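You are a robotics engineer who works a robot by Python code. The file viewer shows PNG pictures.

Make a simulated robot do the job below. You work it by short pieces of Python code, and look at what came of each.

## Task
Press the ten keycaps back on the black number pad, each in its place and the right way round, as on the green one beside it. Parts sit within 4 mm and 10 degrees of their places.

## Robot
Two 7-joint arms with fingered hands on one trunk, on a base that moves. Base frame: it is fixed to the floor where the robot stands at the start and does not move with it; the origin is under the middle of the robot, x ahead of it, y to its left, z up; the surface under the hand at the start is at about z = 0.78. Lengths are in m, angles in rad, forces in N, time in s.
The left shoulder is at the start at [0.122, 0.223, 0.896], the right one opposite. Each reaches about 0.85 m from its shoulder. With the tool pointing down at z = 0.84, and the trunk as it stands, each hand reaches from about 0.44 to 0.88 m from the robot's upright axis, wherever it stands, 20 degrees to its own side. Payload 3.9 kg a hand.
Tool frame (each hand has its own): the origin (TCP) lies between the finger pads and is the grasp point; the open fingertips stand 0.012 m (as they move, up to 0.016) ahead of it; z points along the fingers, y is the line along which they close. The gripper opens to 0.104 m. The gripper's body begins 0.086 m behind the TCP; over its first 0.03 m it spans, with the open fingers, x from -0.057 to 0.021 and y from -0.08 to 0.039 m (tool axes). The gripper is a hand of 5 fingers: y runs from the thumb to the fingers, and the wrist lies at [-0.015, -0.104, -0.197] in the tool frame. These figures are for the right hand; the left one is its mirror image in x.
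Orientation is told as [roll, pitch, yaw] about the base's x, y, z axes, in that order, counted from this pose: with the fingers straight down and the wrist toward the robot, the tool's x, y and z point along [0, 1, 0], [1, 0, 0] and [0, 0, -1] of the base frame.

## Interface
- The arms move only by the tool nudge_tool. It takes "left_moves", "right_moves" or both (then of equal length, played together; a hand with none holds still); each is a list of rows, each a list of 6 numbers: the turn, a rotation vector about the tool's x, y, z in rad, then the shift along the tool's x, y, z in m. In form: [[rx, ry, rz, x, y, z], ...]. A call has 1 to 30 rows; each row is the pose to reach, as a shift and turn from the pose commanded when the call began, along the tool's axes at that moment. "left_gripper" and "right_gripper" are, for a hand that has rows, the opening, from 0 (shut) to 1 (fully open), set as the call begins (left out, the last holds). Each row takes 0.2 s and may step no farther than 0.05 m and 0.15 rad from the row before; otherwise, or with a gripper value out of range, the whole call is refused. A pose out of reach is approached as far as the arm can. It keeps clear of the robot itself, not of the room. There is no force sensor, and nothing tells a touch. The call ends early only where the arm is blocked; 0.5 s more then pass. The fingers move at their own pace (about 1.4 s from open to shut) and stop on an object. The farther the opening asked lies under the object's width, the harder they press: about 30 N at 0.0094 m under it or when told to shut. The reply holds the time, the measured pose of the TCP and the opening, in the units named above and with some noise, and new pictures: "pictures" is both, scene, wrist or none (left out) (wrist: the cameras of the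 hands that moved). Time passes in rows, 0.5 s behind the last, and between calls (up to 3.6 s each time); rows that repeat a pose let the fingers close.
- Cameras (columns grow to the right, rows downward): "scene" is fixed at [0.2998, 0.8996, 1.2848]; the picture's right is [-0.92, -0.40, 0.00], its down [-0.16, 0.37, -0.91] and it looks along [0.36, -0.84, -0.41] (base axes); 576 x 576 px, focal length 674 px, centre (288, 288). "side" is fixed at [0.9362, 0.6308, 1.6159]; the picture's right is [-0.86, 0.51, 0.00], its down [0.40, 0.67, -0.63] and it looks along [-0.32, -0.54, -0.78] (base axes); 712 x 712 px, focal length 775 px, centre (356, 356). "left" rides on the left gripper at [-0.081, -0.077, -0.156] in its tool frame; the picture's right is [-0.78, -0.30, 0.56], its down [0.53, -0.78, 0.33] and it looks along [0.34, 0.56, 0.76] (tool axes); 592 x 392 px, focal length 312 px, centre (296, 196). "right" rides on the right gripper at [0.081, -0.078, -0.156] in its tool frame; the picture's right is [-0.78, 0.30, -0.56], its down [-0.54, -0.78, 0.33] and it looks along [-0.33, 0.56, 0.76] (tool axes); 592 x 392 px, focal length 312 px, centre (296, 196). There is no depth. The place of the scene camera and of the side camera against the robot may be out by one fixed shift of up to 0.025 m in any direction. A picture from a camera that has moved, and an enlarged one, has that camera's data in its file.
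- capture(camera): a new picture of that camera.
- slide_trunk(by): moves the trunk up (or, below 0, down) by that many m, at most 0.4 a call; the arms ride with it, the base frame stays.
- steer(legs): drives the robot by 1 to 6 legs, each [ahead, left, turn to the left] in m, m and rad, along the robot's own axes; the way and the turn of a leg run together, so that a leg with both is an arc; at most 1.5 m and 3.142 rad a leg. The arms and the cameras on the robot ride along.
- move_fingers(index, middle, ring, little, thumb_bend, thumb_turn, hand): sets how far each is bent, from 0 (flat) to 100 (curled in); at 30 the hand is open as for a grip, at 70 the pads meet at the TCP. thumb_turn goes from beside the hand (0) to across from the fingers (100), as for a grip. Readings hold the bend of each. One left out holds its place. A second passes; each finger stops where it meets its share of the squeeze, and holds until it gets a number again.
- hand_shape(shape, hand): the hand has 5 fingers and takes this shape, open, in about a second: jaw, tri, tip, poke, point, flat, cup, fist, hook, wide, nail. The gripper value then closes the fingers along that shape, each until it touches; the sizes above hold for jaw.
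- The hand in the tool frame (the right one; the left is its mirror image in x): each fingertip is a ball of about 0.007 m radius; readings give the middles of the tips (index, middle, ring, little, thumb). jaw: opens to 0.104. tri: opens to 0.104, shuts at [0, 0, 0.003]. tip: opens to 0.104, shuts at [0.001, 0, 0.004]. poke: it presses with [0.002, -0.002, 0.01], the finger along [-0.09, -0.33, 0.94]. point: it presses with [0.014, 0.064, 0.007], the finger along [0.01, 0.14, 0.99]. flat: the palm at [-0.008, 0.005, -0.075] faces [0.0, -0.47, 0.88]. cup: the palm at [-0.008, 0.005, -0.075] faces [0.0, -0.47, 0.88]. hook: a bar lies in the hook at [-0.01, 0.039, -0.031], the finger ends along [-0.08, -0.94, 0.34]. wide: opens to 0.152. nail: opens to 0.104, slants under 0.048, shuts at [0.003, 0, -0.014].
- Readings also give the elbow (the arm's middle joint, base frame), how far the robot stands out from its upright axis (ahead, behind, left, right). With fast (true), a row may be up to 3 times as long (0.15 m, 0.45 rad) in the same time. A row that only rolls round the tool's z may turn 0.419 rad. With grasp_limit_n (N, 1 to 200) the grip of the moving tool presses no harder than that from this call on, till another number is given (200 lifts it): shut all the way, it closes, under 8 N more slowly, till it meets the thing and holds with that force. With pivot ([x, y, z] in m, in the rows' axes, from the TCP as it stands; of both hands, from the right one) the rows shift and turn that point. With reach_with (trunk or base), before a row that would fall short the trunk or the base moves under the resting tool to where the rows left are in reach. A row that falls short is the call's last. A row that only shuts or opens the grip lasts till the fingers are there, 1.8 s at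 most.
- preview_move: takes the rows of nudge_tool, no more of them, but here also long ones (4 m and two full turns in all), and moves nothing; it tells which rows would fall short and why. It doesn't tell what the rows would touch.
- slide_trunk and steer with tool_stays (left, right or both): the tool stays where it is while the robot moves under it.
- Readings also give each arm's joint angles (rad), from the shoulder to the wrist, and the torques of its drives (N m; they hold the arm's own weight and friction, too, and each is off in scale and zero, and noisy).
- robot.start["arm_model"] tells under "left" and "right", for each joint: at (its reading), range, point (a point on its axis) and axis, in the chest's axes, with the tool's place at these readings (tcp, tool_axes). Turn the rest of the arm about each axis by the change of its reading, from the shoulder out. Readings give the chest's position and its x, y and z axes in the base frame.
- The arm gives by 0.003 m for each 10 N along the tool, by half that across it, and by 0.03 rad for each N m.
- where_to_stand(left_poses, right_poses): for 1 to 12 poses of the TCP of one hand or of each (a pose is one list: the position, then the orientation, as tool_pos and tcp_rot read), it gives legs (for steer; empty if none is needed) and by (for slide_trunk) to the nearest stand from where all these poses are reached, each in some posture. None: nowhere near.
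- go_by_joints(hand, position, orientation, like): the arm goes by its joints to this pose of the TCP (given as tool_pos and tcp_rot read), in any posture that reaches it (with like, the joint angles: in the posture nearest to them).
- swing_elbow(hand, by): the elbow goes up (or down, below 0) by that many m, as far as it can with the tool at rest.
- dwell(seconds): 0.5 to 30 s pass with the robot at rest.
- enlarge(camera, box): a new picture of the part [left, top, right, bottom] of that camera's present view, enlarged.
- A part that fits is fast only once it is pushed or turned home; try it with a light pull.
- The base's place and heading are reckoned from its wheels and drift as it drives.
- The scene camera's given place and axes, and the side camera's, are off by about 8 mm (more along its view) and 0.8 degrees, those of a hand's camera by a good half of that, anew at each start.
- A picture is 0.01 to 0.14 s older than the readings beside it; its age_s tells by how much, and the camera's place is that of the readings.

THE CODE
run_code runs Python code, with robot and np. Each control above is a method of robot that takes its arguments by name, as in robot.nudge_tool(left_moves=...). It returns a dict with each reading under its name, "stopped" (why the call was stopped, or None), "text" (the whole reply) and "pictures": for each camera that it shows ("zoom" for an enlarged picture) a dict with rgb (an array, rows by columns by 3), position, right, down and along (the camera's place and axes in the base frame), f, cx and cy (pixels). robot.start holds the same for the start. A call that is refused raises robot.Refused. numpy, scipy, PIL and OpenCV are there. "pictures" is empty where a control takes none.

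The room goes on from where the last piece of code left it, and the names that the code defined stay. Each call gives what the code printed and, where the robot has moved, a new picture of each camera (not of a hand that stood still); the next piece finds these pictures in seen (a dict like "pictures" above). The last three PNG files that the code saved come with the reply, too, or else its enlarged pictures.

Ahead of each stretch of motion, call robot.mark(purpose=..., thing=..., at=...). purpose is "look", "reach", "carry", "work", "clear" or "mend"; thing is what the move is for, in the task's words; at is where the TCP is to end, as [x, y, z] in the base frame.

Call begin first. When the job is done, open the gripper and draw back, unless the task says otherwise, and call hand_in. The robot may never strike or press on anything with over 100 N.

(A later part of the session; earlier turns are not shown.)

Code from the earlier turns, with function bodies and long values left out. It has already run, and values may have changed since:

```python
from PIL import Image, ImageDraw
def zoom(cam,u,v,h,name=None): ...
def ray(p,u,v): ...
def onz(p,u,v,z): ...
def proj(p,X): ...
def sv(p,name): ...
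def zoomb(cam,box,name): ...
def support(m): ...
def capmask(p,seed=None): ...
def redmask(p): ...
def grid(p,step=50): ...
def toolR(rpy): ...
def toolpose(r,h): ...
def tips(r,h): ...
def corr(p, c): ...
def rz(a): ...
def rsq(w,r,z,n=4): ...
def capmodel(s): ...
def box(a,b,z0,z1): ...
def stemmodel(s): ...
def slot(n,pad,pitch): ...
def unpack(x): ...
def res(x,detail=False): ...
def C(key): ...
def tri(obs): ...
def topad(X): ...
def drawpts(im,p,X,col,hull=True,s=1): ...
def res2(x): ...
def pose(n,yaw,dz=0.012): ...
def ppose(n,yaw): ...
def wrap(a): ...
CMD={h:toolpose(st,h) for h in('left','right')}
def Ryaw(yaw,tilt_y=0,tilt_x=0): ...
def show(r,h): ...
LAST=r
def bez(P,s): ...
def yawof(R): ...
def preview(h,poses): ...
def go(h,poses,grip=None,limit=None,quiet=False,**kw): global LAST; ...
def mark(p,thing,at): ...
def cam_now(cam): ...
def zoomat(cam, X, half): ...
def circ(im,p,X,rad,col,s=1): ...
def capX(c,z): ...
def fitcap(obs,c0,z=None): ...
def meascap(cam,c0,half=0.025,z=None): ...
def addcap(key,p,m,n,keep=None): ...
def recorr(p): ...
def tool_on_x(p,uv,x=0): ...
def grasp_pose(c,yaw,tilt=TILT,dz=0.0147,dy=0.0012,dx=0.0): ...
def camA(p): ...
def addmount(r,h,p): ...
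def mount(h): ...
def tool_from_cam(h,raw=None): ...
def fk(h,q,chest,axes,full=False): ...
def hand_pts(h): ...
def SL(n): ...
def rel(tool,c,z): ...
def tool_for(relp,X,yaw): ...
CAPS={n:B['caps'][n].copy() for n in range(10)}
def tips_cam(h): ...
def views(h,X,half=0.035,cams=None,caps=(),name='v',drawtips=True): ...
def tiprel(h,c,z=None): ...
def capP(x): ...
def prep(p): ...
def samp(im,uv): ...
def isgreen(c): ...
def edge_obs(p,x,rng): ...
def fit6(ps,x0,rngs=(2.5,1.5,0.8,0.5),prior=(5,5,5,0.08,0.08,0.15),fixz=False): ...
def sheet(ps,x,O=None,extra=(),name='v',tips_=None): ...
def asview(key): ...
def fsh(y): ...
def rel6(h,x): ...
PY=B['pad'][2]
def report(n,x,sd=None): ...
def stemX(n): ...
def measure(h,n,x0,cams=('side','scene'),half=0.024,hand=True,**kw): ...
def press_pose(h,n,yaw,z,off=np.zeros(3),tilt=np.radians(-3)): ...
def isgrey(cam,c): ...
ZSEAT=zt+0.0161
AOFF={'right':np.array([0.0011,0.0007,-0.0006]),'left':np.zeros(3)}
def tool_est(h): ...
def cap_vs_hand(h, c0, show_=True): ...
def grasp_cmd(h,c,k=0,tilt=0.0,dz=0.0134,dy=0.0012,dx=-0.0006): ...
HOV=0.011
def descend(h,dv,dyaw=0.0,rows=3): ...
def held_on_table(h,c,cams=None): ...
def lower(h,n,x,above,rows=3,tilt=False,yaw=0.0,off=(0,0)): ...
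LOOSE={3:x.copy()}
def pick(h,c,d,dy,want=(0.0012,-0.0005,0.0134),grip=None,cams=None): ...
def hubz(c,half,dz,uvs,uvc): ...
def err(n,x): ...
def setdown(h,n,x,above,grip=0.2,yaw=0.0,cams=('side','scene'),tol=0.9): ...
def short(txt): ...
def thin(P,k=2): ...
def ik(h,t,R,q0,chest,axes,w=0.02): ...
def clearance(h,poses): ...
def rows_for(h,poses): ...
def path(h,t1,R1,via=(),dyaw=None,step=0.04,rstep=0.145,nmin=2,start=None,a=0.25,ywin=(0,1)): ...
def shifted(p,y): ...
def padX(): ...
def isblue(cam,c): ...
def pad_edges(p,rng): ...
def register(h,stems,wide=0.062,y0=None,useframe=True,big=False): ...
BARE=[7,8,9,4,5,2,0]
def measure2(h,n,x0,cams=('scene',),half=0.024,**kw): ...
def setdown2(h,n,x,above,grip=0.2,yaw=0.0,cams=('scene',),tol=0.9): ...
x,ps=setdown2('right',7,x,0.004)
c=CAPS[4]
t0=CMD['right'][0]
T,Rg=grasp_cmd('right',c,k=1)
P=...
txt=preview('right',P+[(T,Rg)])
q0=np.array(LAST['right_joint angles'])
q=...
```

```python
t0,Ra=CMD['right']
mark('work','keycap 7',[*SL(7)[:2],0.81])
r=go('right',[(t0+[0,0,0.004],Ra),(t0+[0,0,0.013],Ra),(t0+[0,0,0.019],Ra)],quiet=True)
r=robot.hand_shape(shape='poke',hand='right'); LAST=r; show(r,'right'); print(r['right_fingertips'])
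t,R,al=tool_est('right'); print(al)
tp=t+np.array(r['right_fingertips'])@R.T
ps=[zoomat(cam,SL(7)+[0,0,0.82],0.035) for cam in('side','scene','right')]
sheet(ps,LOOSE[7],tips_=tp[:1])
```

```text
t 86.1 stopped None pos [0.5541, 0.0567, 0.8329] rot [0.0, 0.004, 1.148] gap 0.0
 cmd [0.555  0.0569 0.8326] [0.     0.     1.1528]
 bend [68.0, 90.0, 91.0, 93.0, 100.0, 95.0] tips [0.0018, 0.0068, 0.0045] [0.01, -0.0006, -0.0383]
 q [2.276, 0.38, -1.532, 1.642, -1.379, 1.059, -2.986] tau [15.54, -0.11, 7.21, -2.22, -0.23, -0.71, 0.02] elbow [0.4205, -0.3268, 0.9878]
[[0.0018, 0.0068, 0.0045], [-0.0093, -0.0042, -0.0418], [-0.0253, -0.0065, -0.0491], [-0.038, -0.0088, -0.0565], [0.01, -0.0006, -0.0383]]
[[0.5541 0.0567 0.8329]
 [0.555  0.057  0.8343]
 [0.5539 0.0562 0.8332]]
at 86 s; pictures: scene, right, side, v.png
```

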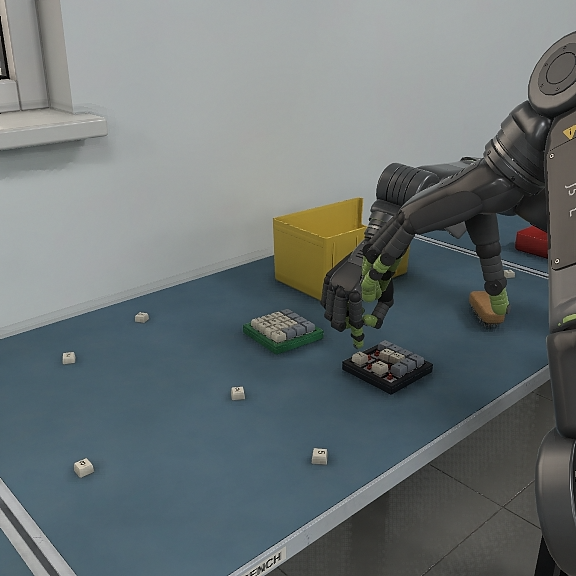

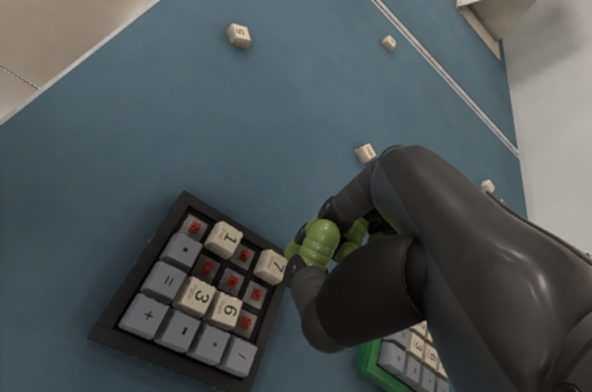

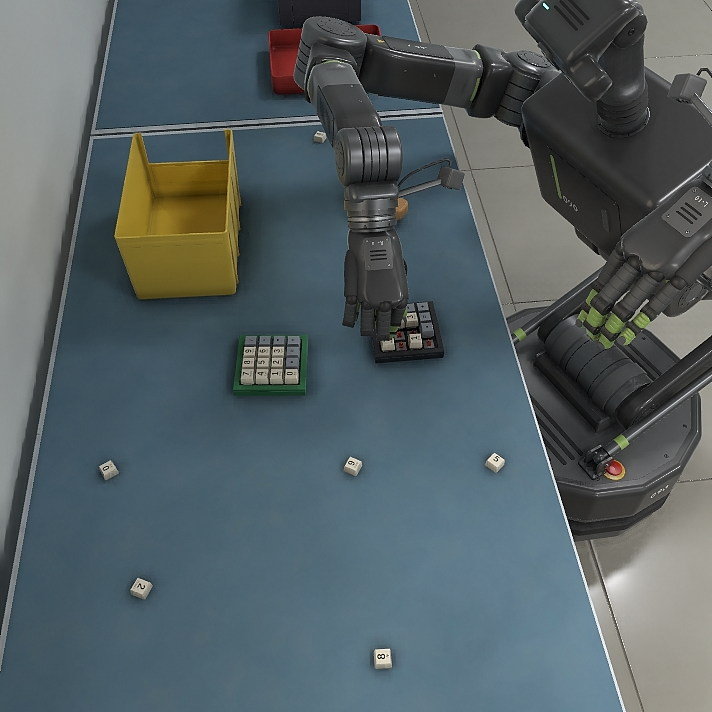

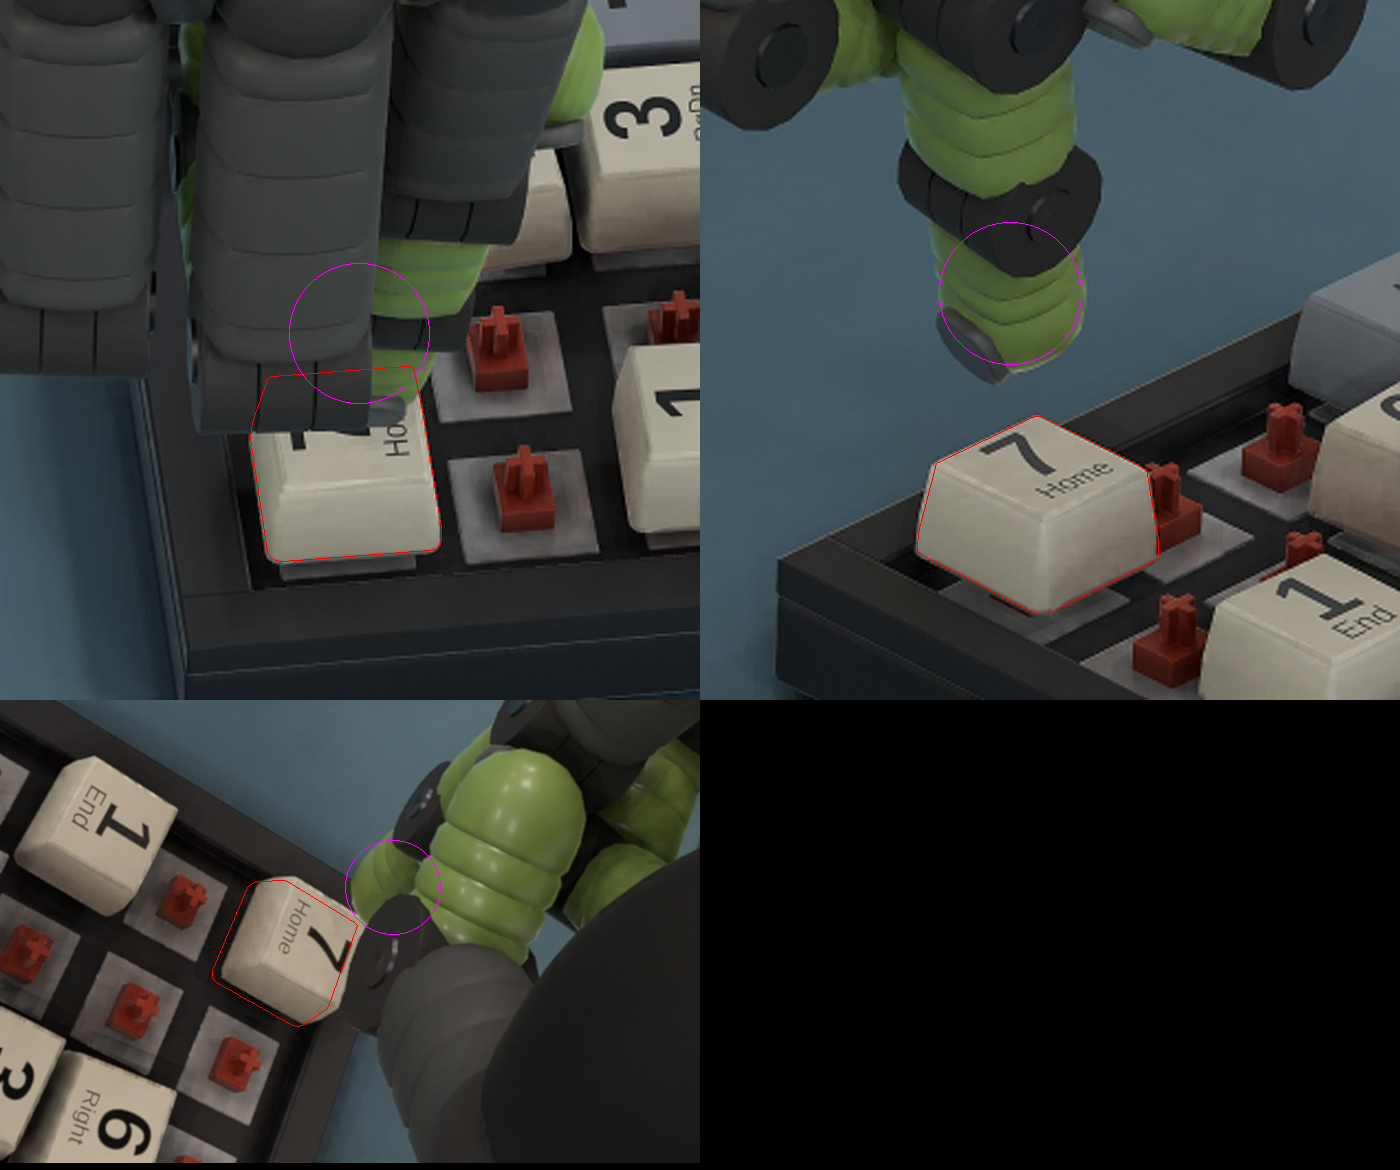

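```python
def poke_pose(h,n,yaw,zc,tilt=np.radians(-12),off=None):
    sx=1 if h=='right' else -1
    R=Ryaw(yaw,0,tilt); ball=np.array([sx*0.0018,0.0072,0.0045]); off=AOFF[h] if off is None else off
    return np.r_[SL(n)[:2],zc]-R@ball+off,R
def press_rows(h,n,yaw,off=None,zend=0.8045):
    Th,Rh=poke_pose(h,n,yaw,0.822,off=off); t0=CMD[h][0]
    P=path(h,Th,Rh,via=[(t0+Th)/2+[0,0,0.006]],step=0.02)
    return P+[poke_pose(h,n,yaw,z,off=off) for z in(0.8165,0.811,0.807,zend)]
AOFF['right']=np.array([0.0007,0.0004,-0.0006])
P=press_rows('right',7,np.radians(55)); print(len(P),short(preview('right',P)))
mark('work','keycap 7',P[-1][0])
tau0=LAST['right_joint torques']
r=go('right',P); print(tau0,tool_est('right')[2])
x,ps=measure('right',7,[*SL(7)[:2],ZSEAT-0.0033,0,0,PY],rngs=(1.6,1,0.7,0.5))
```

```text
6 every row is in reach
t 87.7 stopped None pos [0.5508, 0.0521, 0.8134] rot [0.0, -0.215, 0.961] gap 0.0
 cmd [0.5507 0.0512 0.8068] [ 0.     -0.2094  0.9599]
 bend [71.0, 93.0, 95.0, 96.0, 100.0, 100.0] tips [0.0016, 0.0007, 0.0029] [0.0062, -0.0035, -0.0416]
 q [2.243, 0.524, -1.6, 1.92, -1.772, 0.829, -2.532] tau [9.98, -1.91, 3.69, -0.43, 0.02, 0.21, 0.04] elbow [0.4045, -0.3734, 0.9735]
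[15.54, -0.11, 7.21, -2.22, -0.23, -0.71, 0.02] [[0.5508 0.0521 0.8134]
 [0.5505 0.0527 0.813 ]
 [0.55   0.0508 0.8074]]
cap 7: up 0.14 left -0.07 above seat -3.11 tilt [ 1.6 -2.9] yaw 0.0 [0.11 0.18 0.1  1.15 0.86 0.7 ]
at 88 s; pictures: scene, right, side, v.png
```

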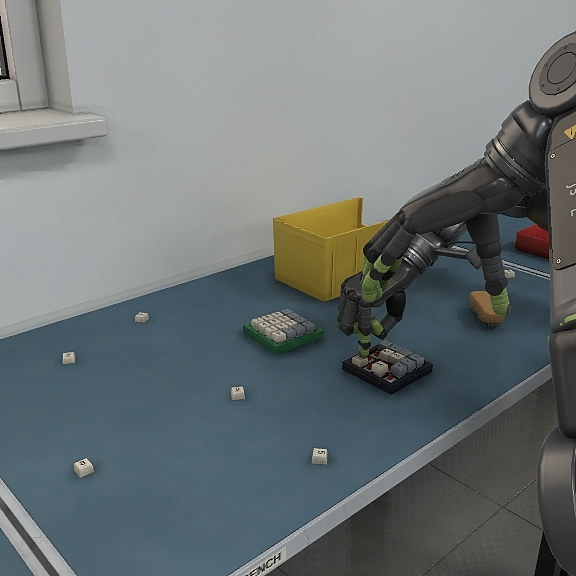

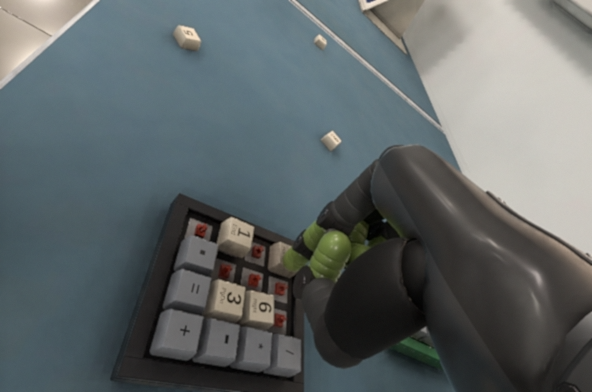

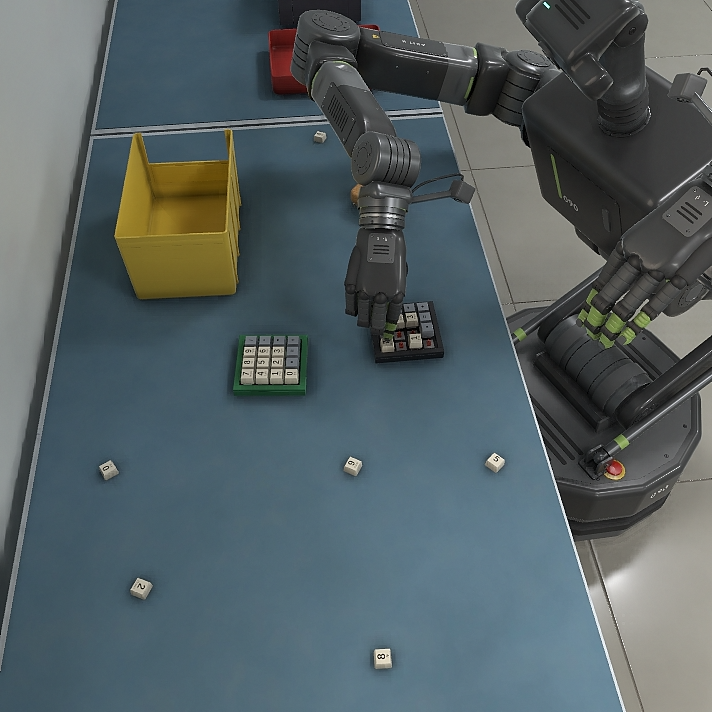

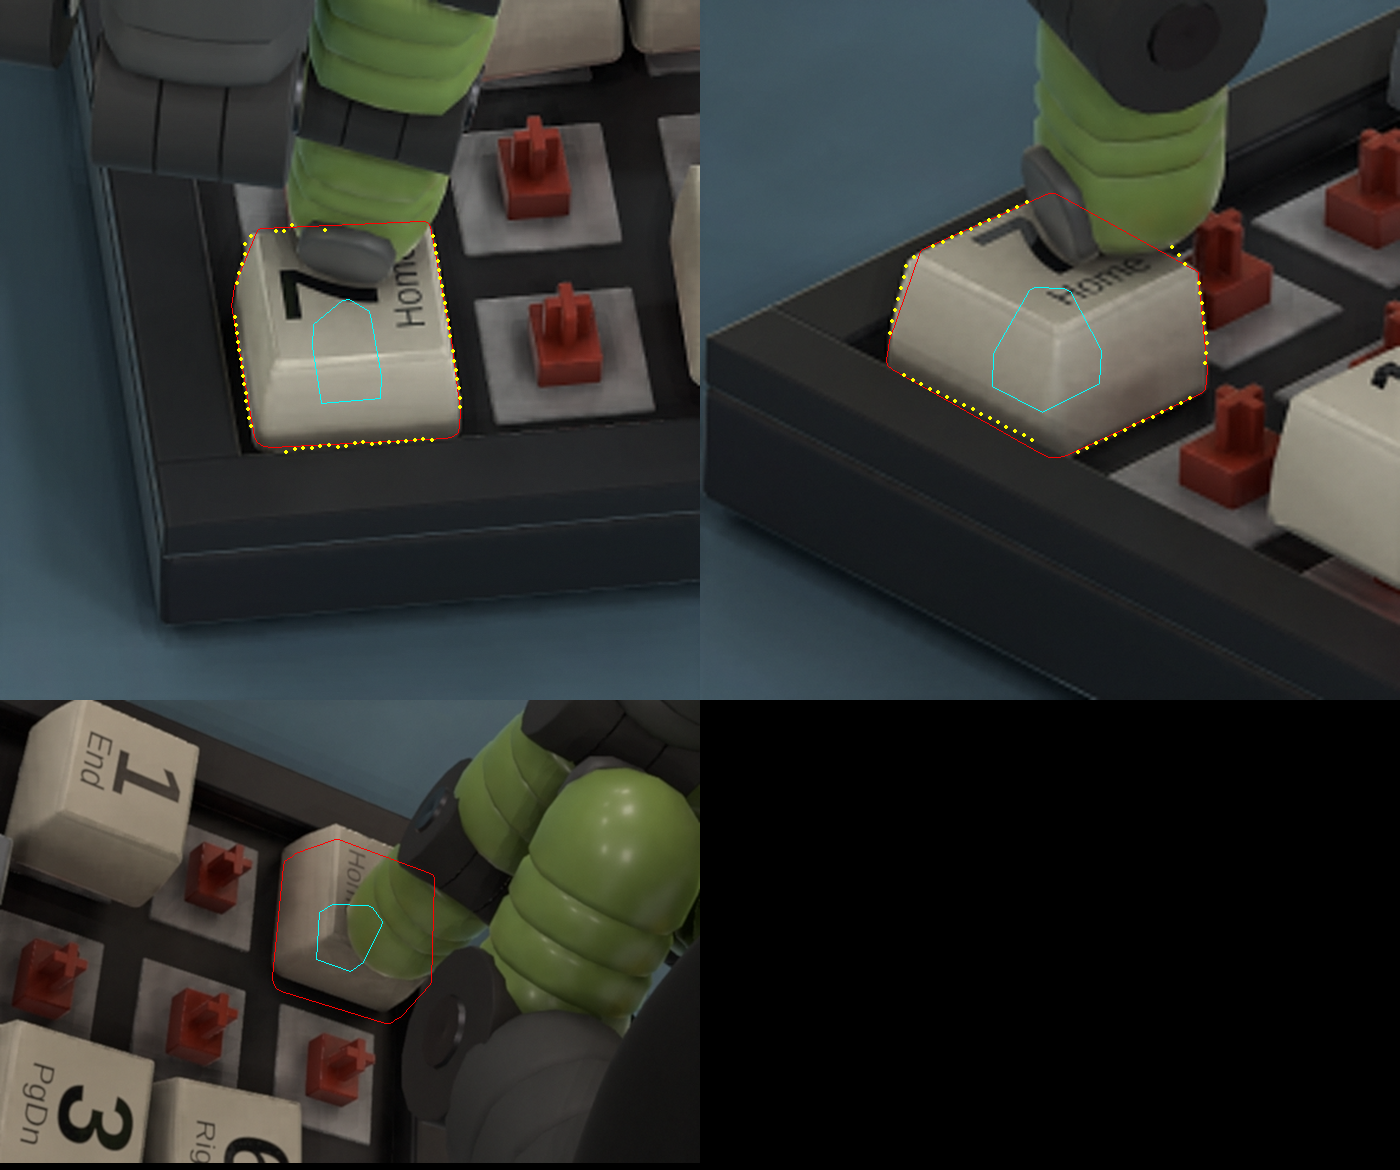

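```python
def poke_pose(h,n,yaw,zc,tilt=np.radians(-12),off=None):
    sx=1 if h=='right' else -1
    R=Ryaw(yaw,0,tilt); ball=np.array([sx*0.0017,0.0018,0.0035]); off=AOFF[h] if off is None else off
    return np.r_[SL(n)[:2],zc]-R@ball+off,R
def hop(h,n,yaw,off=None):
    Th,Rh=poke_pose(h,n,yaw,0.8225,off=off); t0,Ra=CMD[h]
    up=np.r_[t0[:2],0.8215]
    return [(np.r_[t0[:2],0.8135],Ra)]+path(h,Th,Rh,via=[up+[0,0,0.008],Th+[0,0,0.008]],step=0.02,start=(np.r_[t0[:2],0.8135],Ra),ywin=(0.2,1),a=0.2)
def stroke(h,n,yaw,off=None,zend=0.8055): return [poke_pose(h,n,yaw,z,off=off) for z in(0.817,0.812,0.808,zend)]
P=hop('right',1,np.radians(35)); print(np.array([p[0] for p in P]))
mark('work','keycap 1',poke_pose('right',1,np.radians(35),0.8055)[0])
r=go('right',P)
x,ps=measure('right',7,[*SL(7)[:2],ZSEAT,0,0,PY],rngs=(1.6,1,0.7,0.5),half=0.045,hand=False)
t,R,al=tool_est('right'); print((t+R@r['right_fingertips'][0]-SL(1))@rz(PY)*1000)
```

```text
[[0.5507 0.0512 0.8135]
 [0.5482 0.0527 0.8206]
 [0.5365 0.0601 0.8277]
 [0.5233 0.0684 0.8288]
 [0.5181 0.0717 0.8249]]
t 89.1 stopped None pos [0.5172, 0.0729, 0.8269] rot [-0.002, -0.216, 0.606] gap 0.0
 cmd [0.5181 0.0717 0.8249] [ 0.     -0.2094  0.6109]
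 bend [71.0, 93.0, 95.0, 96.0, 100.0, 100.0] tips [0.0029, -0.0002, 0.0033] [0.0062, -0.0035, -0.0416]
 q [2.377, 0.384, -1.62, 2.056, -2.014, 1.121, -1.871] tau [13.61, -0.28, 6.46, -2.37, -0.96, -0.34, 0.14] elbow [0.4102, -0.3257, 1.0174]
cap 7: up -0.06 left 0.01 above seat -0.02 tilt [-0.4  0.3] yaw -1.0 [0.08 0.16 0.11 0.77 1.17 0.99]
[ -2.088   -0.194  822.8173]
at 89 s; pictures: scene, right, side, v.png
```

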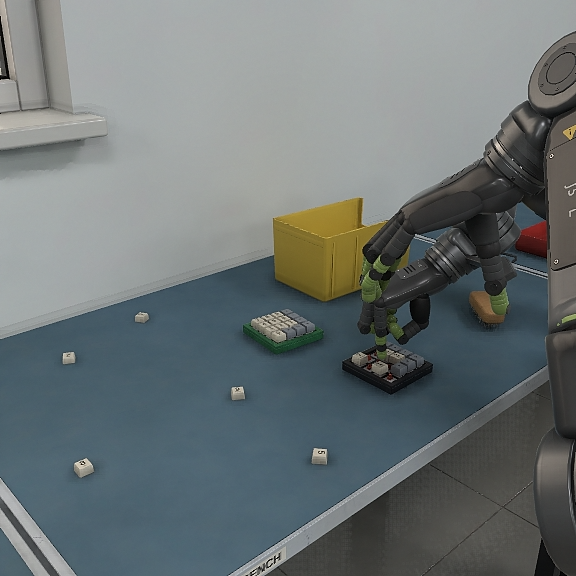

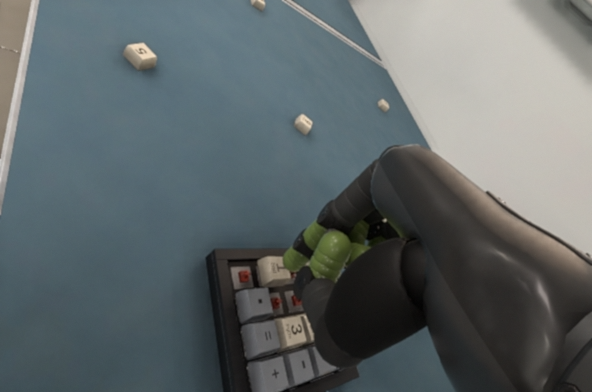

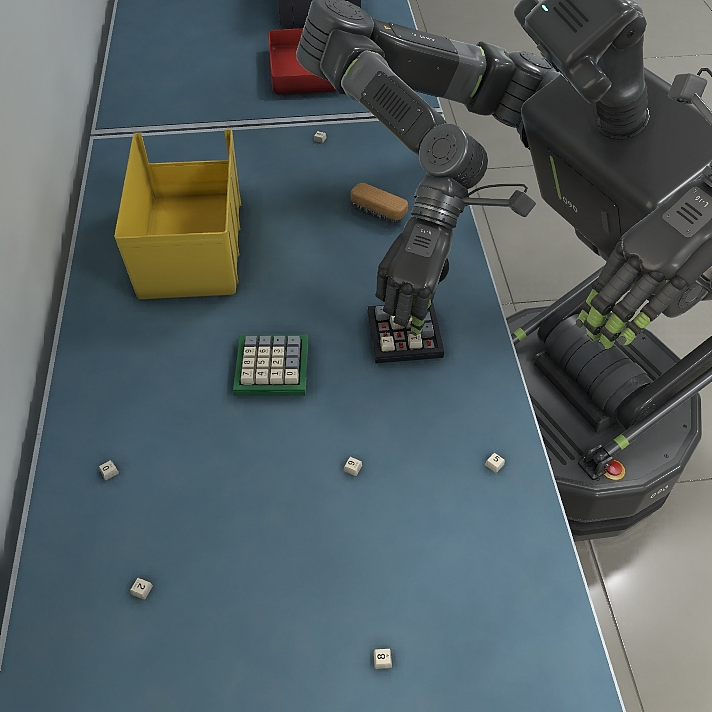

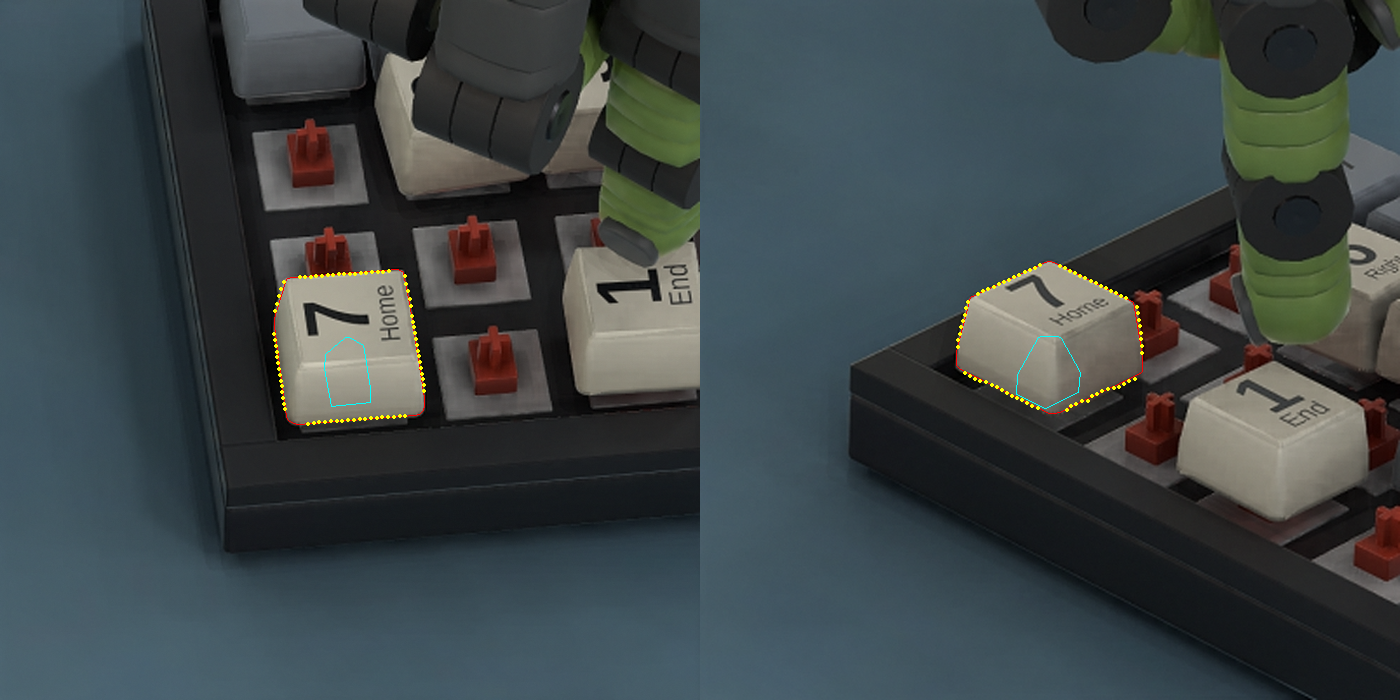

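```python
def poke_pose(h,n,yaw,zc,tilt=np.radians(-12),off=None):
    sx=1 if h=='right' else -1
    R=Ryaw(yaw,0,tilt); ball=np.array([sx*0.0027,0.0013,0.0035]); off=AOFF[h] if off is None else off
    return np.r_[SL(n)[:2],zc]-R@ball+off,R
r=go('right',stroke('right',1,np.radians(35)))
mark('work','keycap 3',poke_pose('right',3,np.radians(15),0.8055)[0])
r=go('right',hop('right',3,np.radians(15)),quiet=True)
t,R,al=tool_est('right'); print((t+R@r['right_fingertips'][0]-SL(3))@rz(PY)*1000)
x,ps=measure('right',1,[*SL(1)[:2],ZSEAT,0,0,PY],rngs=(1.6,1,0.7,0.5),half=0.045,hand=False)
```

```text
t 90.2 stopped None pos [0.5184, 0.072, 0.8137] rot [0.0, -0.211, 0.608] gap 0.0
 cmd [0.519  0.0712 0.8081] [ 0.     -0.2094  0.6109]
 bend [71.0, 93.0, 95.0, 96.0, 100.0, 100.0] tips [0.0029, -0.0002, 0.0033] [0.0062, -0.0035, -0.0416]
 q [2.349, 0.38, -1.637, 2.063, -2.053, 1.115, -1.855] tau [9.92, -1.9, 3.82, -1.37, 0.01, -0.36, 0.08] elbow [0.4119, -0.3286, 1.0094]
[ -1.5029  -0.9051 822.7623]
cap 1: up 0.06 left -0.10 above seat -0.13 tilt [-0.8 -1.3] yaw -1.0 [0.1  0.13 0.09 0.76 0.79 0.61]
at 92 s; pictures: scene, right, side, v.png
```

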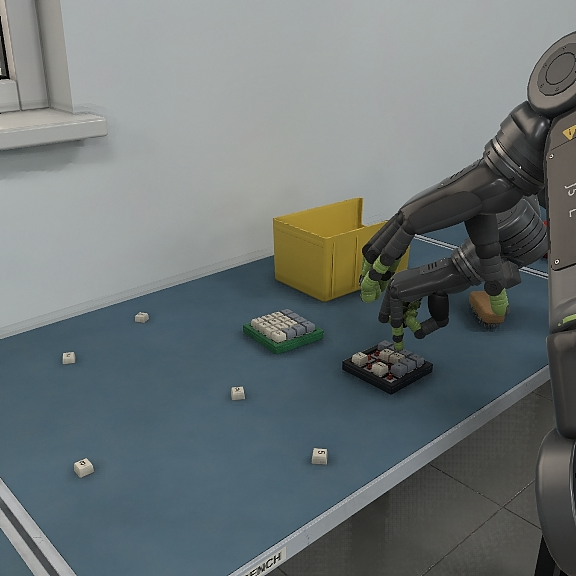

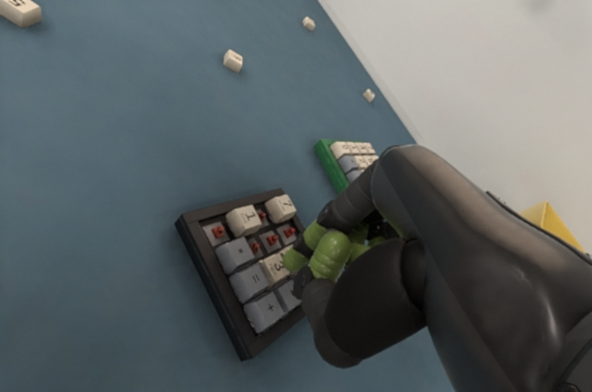

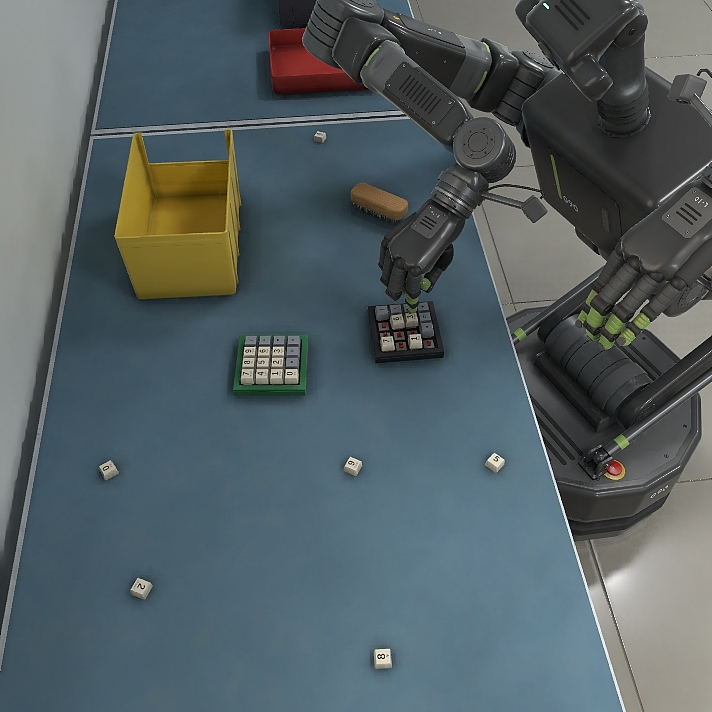

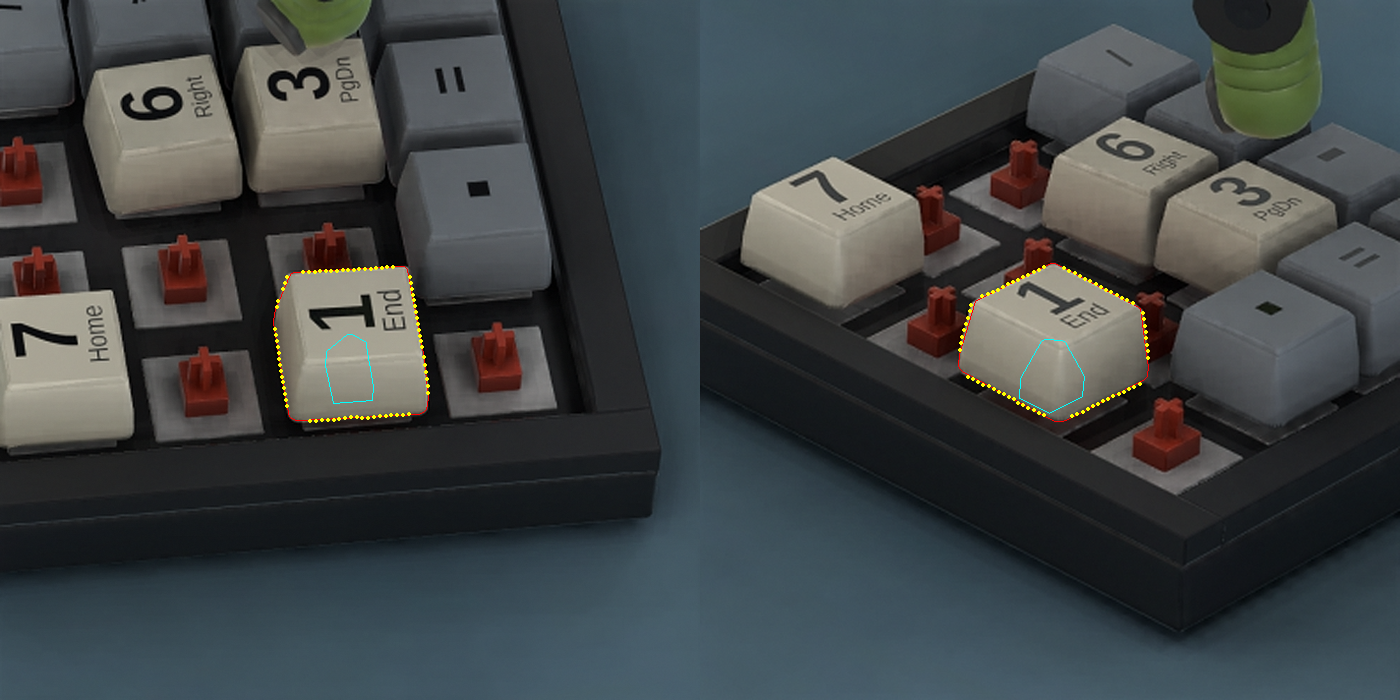

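```python
off=AOFF['right']+rz(PY)@[0.0006,0.0003,0]
r=go('right',stroke('right',3,np.radians(15),off=off))
t0,Ra=CMD['right']
mark('reach','keycap 4',[*CAPS[4][:2],0.793])
T1=t0+[0,-0.012,0.04]
P=[(t0+[0,0,0.006],Ra)]+path('right',T1,Ryaw(np.radians(5),0,np.radians(-6)),via=[t0+[0,0,0.03]],step=0.02,start=(t0+[0,0,0.006],Ra),ywin=(0.2,1))
r=go('right',P,quiet=True)
x,ps=measure('right',3,[*SL(3)[:2],ZSEAT,0,0,PY],rngs=(1.2,0.8,0.5),half=0.03,hand=False)
```

```text
t 93.0 stopped None pos [0.5018, 0.0369, 0.8133] rot [-0.002, -0.215, 0.264] gap 0.0
 cmd [0.5028 0.0367 0.8081] [ 0.     -0.2094  0.2618]
 bend [71.0, 93.0, 95.0, 96.0, 100.0, 100.0] tips [0.0029, -0.0002, 0.0033] [0.0062, -0.0035, -0.0416]
 q [2.421, 0.335, -1.663, 2.166, -2.065, 1.41, -1.47] tau [9.87, -0.19, 3.79, -1.58, 0.16, -0.1, -0.02] elbow [0.4094, -0.3104, 1.0333]
cap 3: up -0.29 left 0.14 above seat 0.10 tilt [-1.8  1.8] yaw -0.5 [0.09 0.16 0.12 1.02 1.12 0.91]
at 94 s; pictures: scene, right, side, v.png
```

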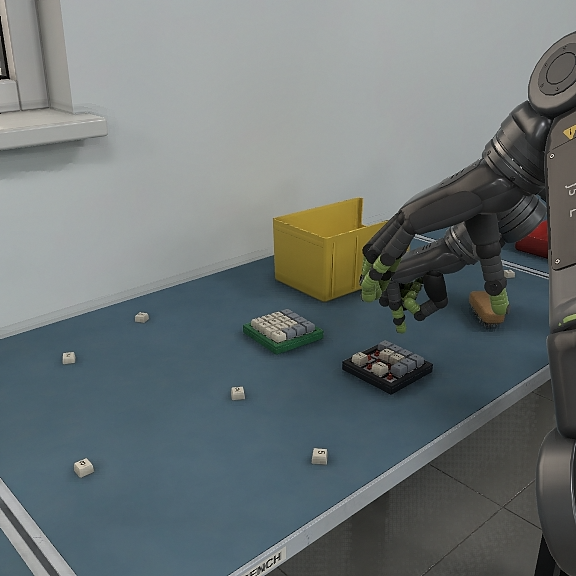

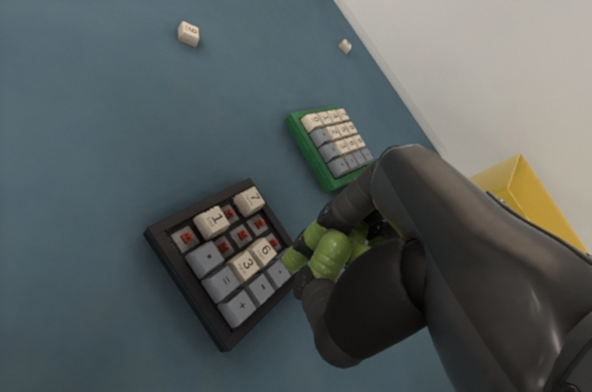

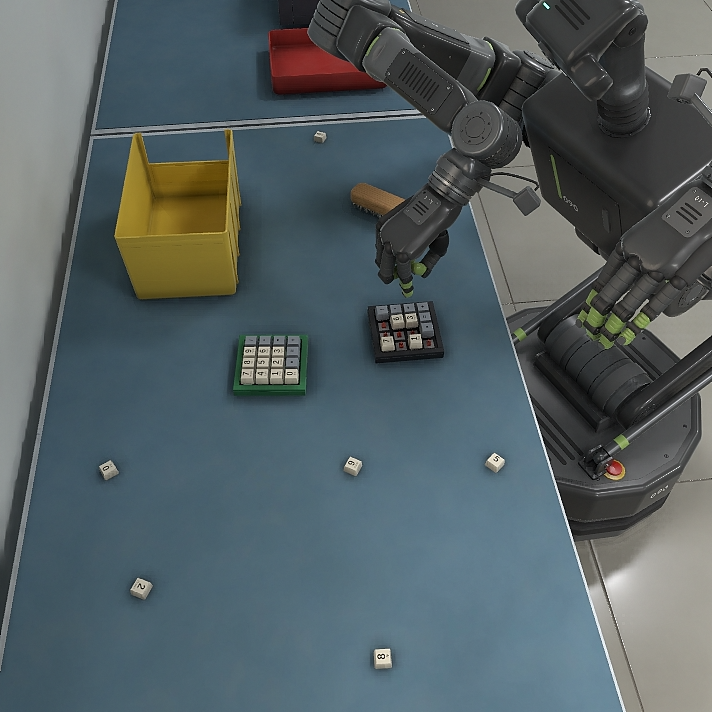

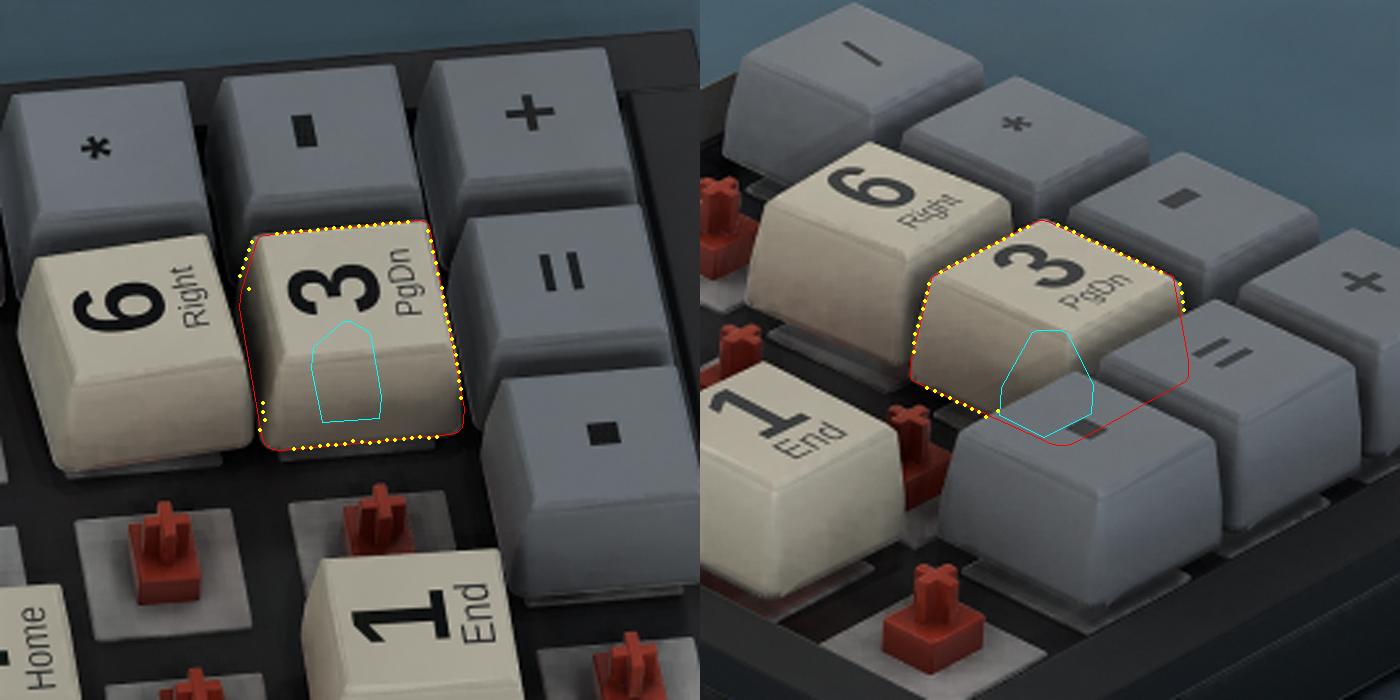

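```python
r=robot.hand_shape(shape='tip',hand='right'); LAST=r
c=CAPS[4]; t0=CMD['right'][0]; T,Rg=grasp_cmd('right',c,dz=0.0138)
P=path('right',T+[0,0,HOV],Rg,via=[t0+[0,-0.08,0.03],[0.49,-0.36,0.865],T+[0,0,0.08]],step=0.045)
txt=preview('right',P+[(T,Rg)]); print(len(P),clearance('right',P),short(txt))
if 'every row' in txt and min(clearance('right',P).values())>0.02:
    mark('reach','keycap 4',T)
    r=go('right',P,grip=0.25)
    d,dy,xc=cap_vs_hand('right',c)
```

```text
15 {'bin': np.float64(0.087), 'brush': np.float64(0.039)} every row is in reach
t 99.3 stopped None pos [0.3956, -0.4175, 0.8052] rot [0.001, -0.002, -0.912] gap 0.0258
 cmd [ 0.3969 -0.4173  0.8042] [ 0.      0.     -0.9121]
 bend [60.0, 93.0, 95.0, 96.0, 60.0, 100.0] tips [0.0005, 0.0203, 0.0033] [-0.0001, -0.0203, 0.0026]
 q [2.543, 1.623, -1.639, 2.447, -1.888, 1.97, -1.599] tau [3.83, -7.22, 4.9, -1.94, -0.76, -0.07, 0.09] elbow [0.1247, -0.5513, 0.8962]
TCP from cap (along, left, up) mm [ 0.11 -1.88 24.97] cap yaw - tool yaw -0.4 z ests [25.2 24.9 24.8] cap [ 0.3955 -0.4158 -0.9218] 73
at 99 s; pictures: scene, right, side, v.png
```

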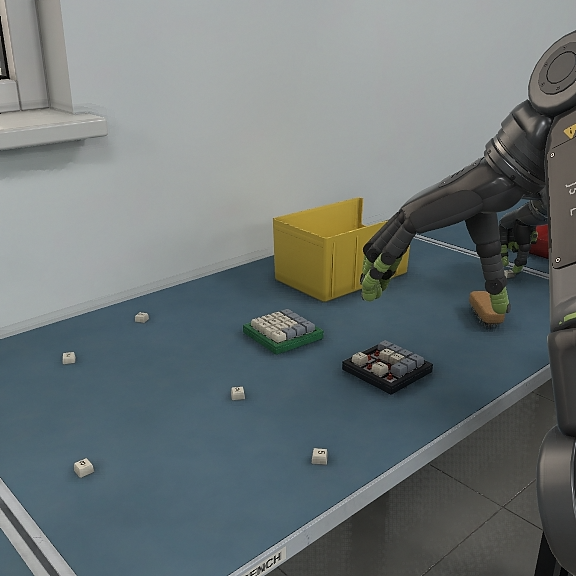

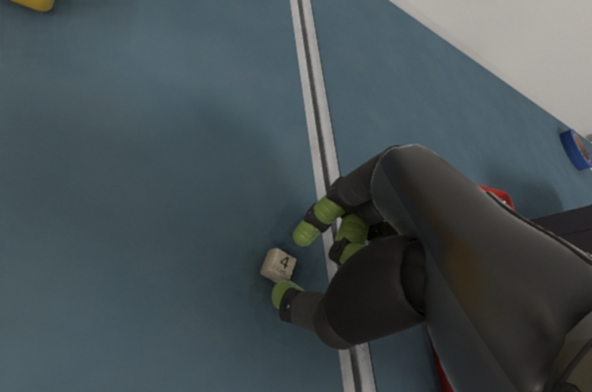

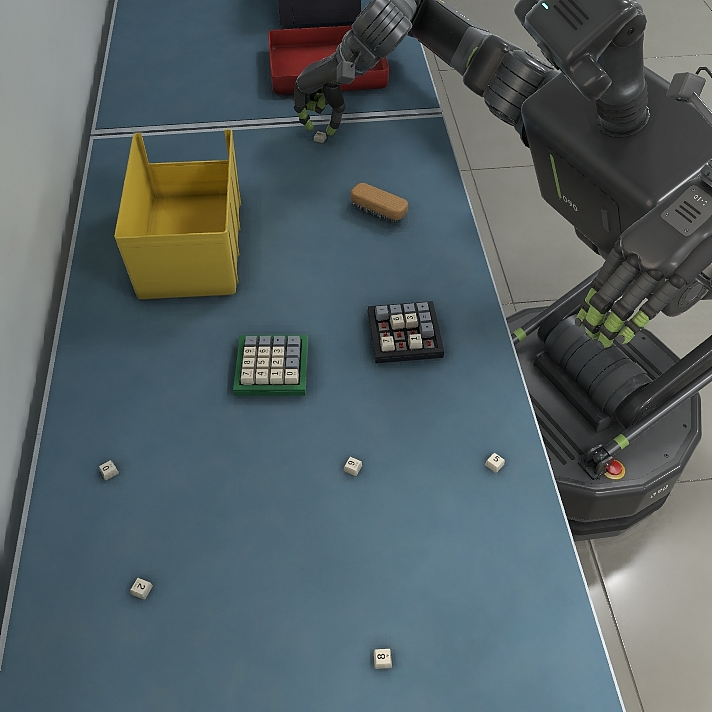

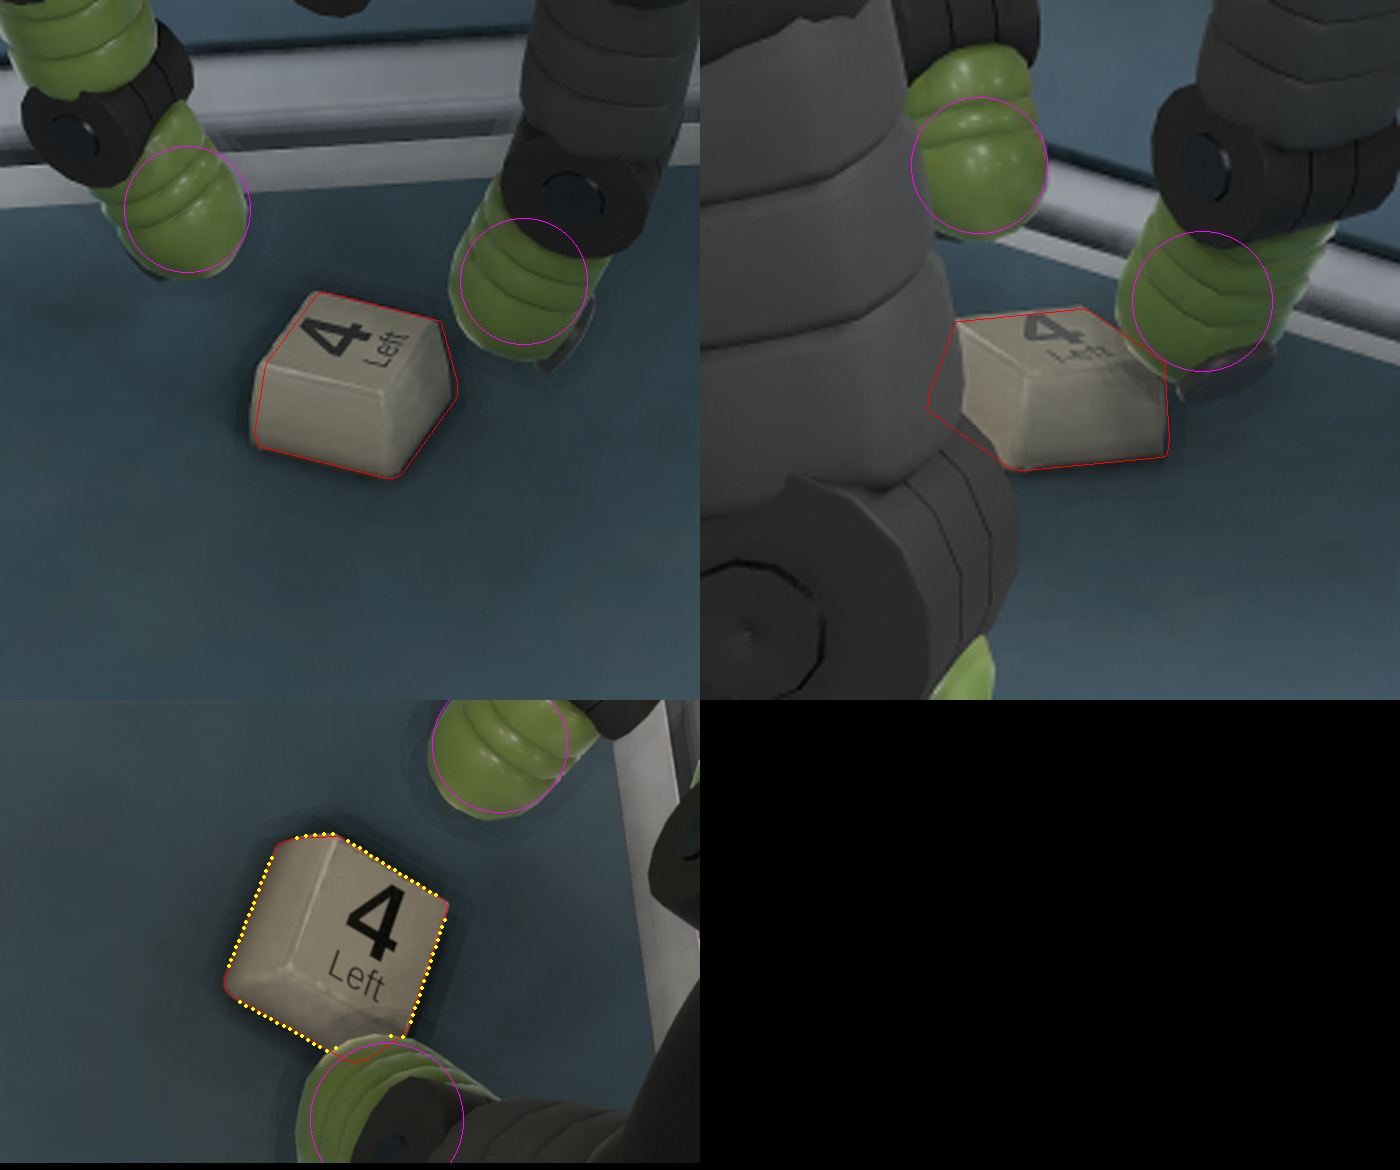

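```python
hz,e=hubz(c,0.028,0.009,(573,197),(505,168)); print(hz,e)
dz=0.0308-hz[2]/1000; print(dz)
dz=float(np.clip(dz,-0.0115,-0.0100))
x,ps=pick('right',c,d,0,want=(0.0012,-0.0008,d[2]+dz))
```

```text
[-31.    6.7  41.2] [[-0.3, 1.0], [0.6, -0.7]]
-0.0104
descend [  1.1   1.1 -10.4] 0.0
t 101.5 stopped None pos [0.3982, -0.4163, 0.7942] rot [0.001, -0.002, -0.91] gap 0.0098
 cmd [ 0.3985 -0.4175  0.7938] [ 0.      0.     -0.9121]
 bend [65.0, 96.0, 98.0, 99.0, 65.0, 100.0] tips [0.0012, 0.0106, 0.0032] [0.0003, -0.0154, 0.0028]
 q [2.519, 1.632, -1.655, 2.454, -1.916, 1.944, -1.59] tau [3.18, -6.16, 5.16, -2.08, -0.89, -0.14, 0.0] elbow [0.1218, -0.549, 0.8928]
cap shift [-0.37 -0.17 -0.12] 0.4 z ests [14.2 15.5 14.4] tips [[12.9, 1.8, 11.6], [-13.1, 0.9, 12.0]]
at 101 s; pictures: scene, right, side, v.png
```

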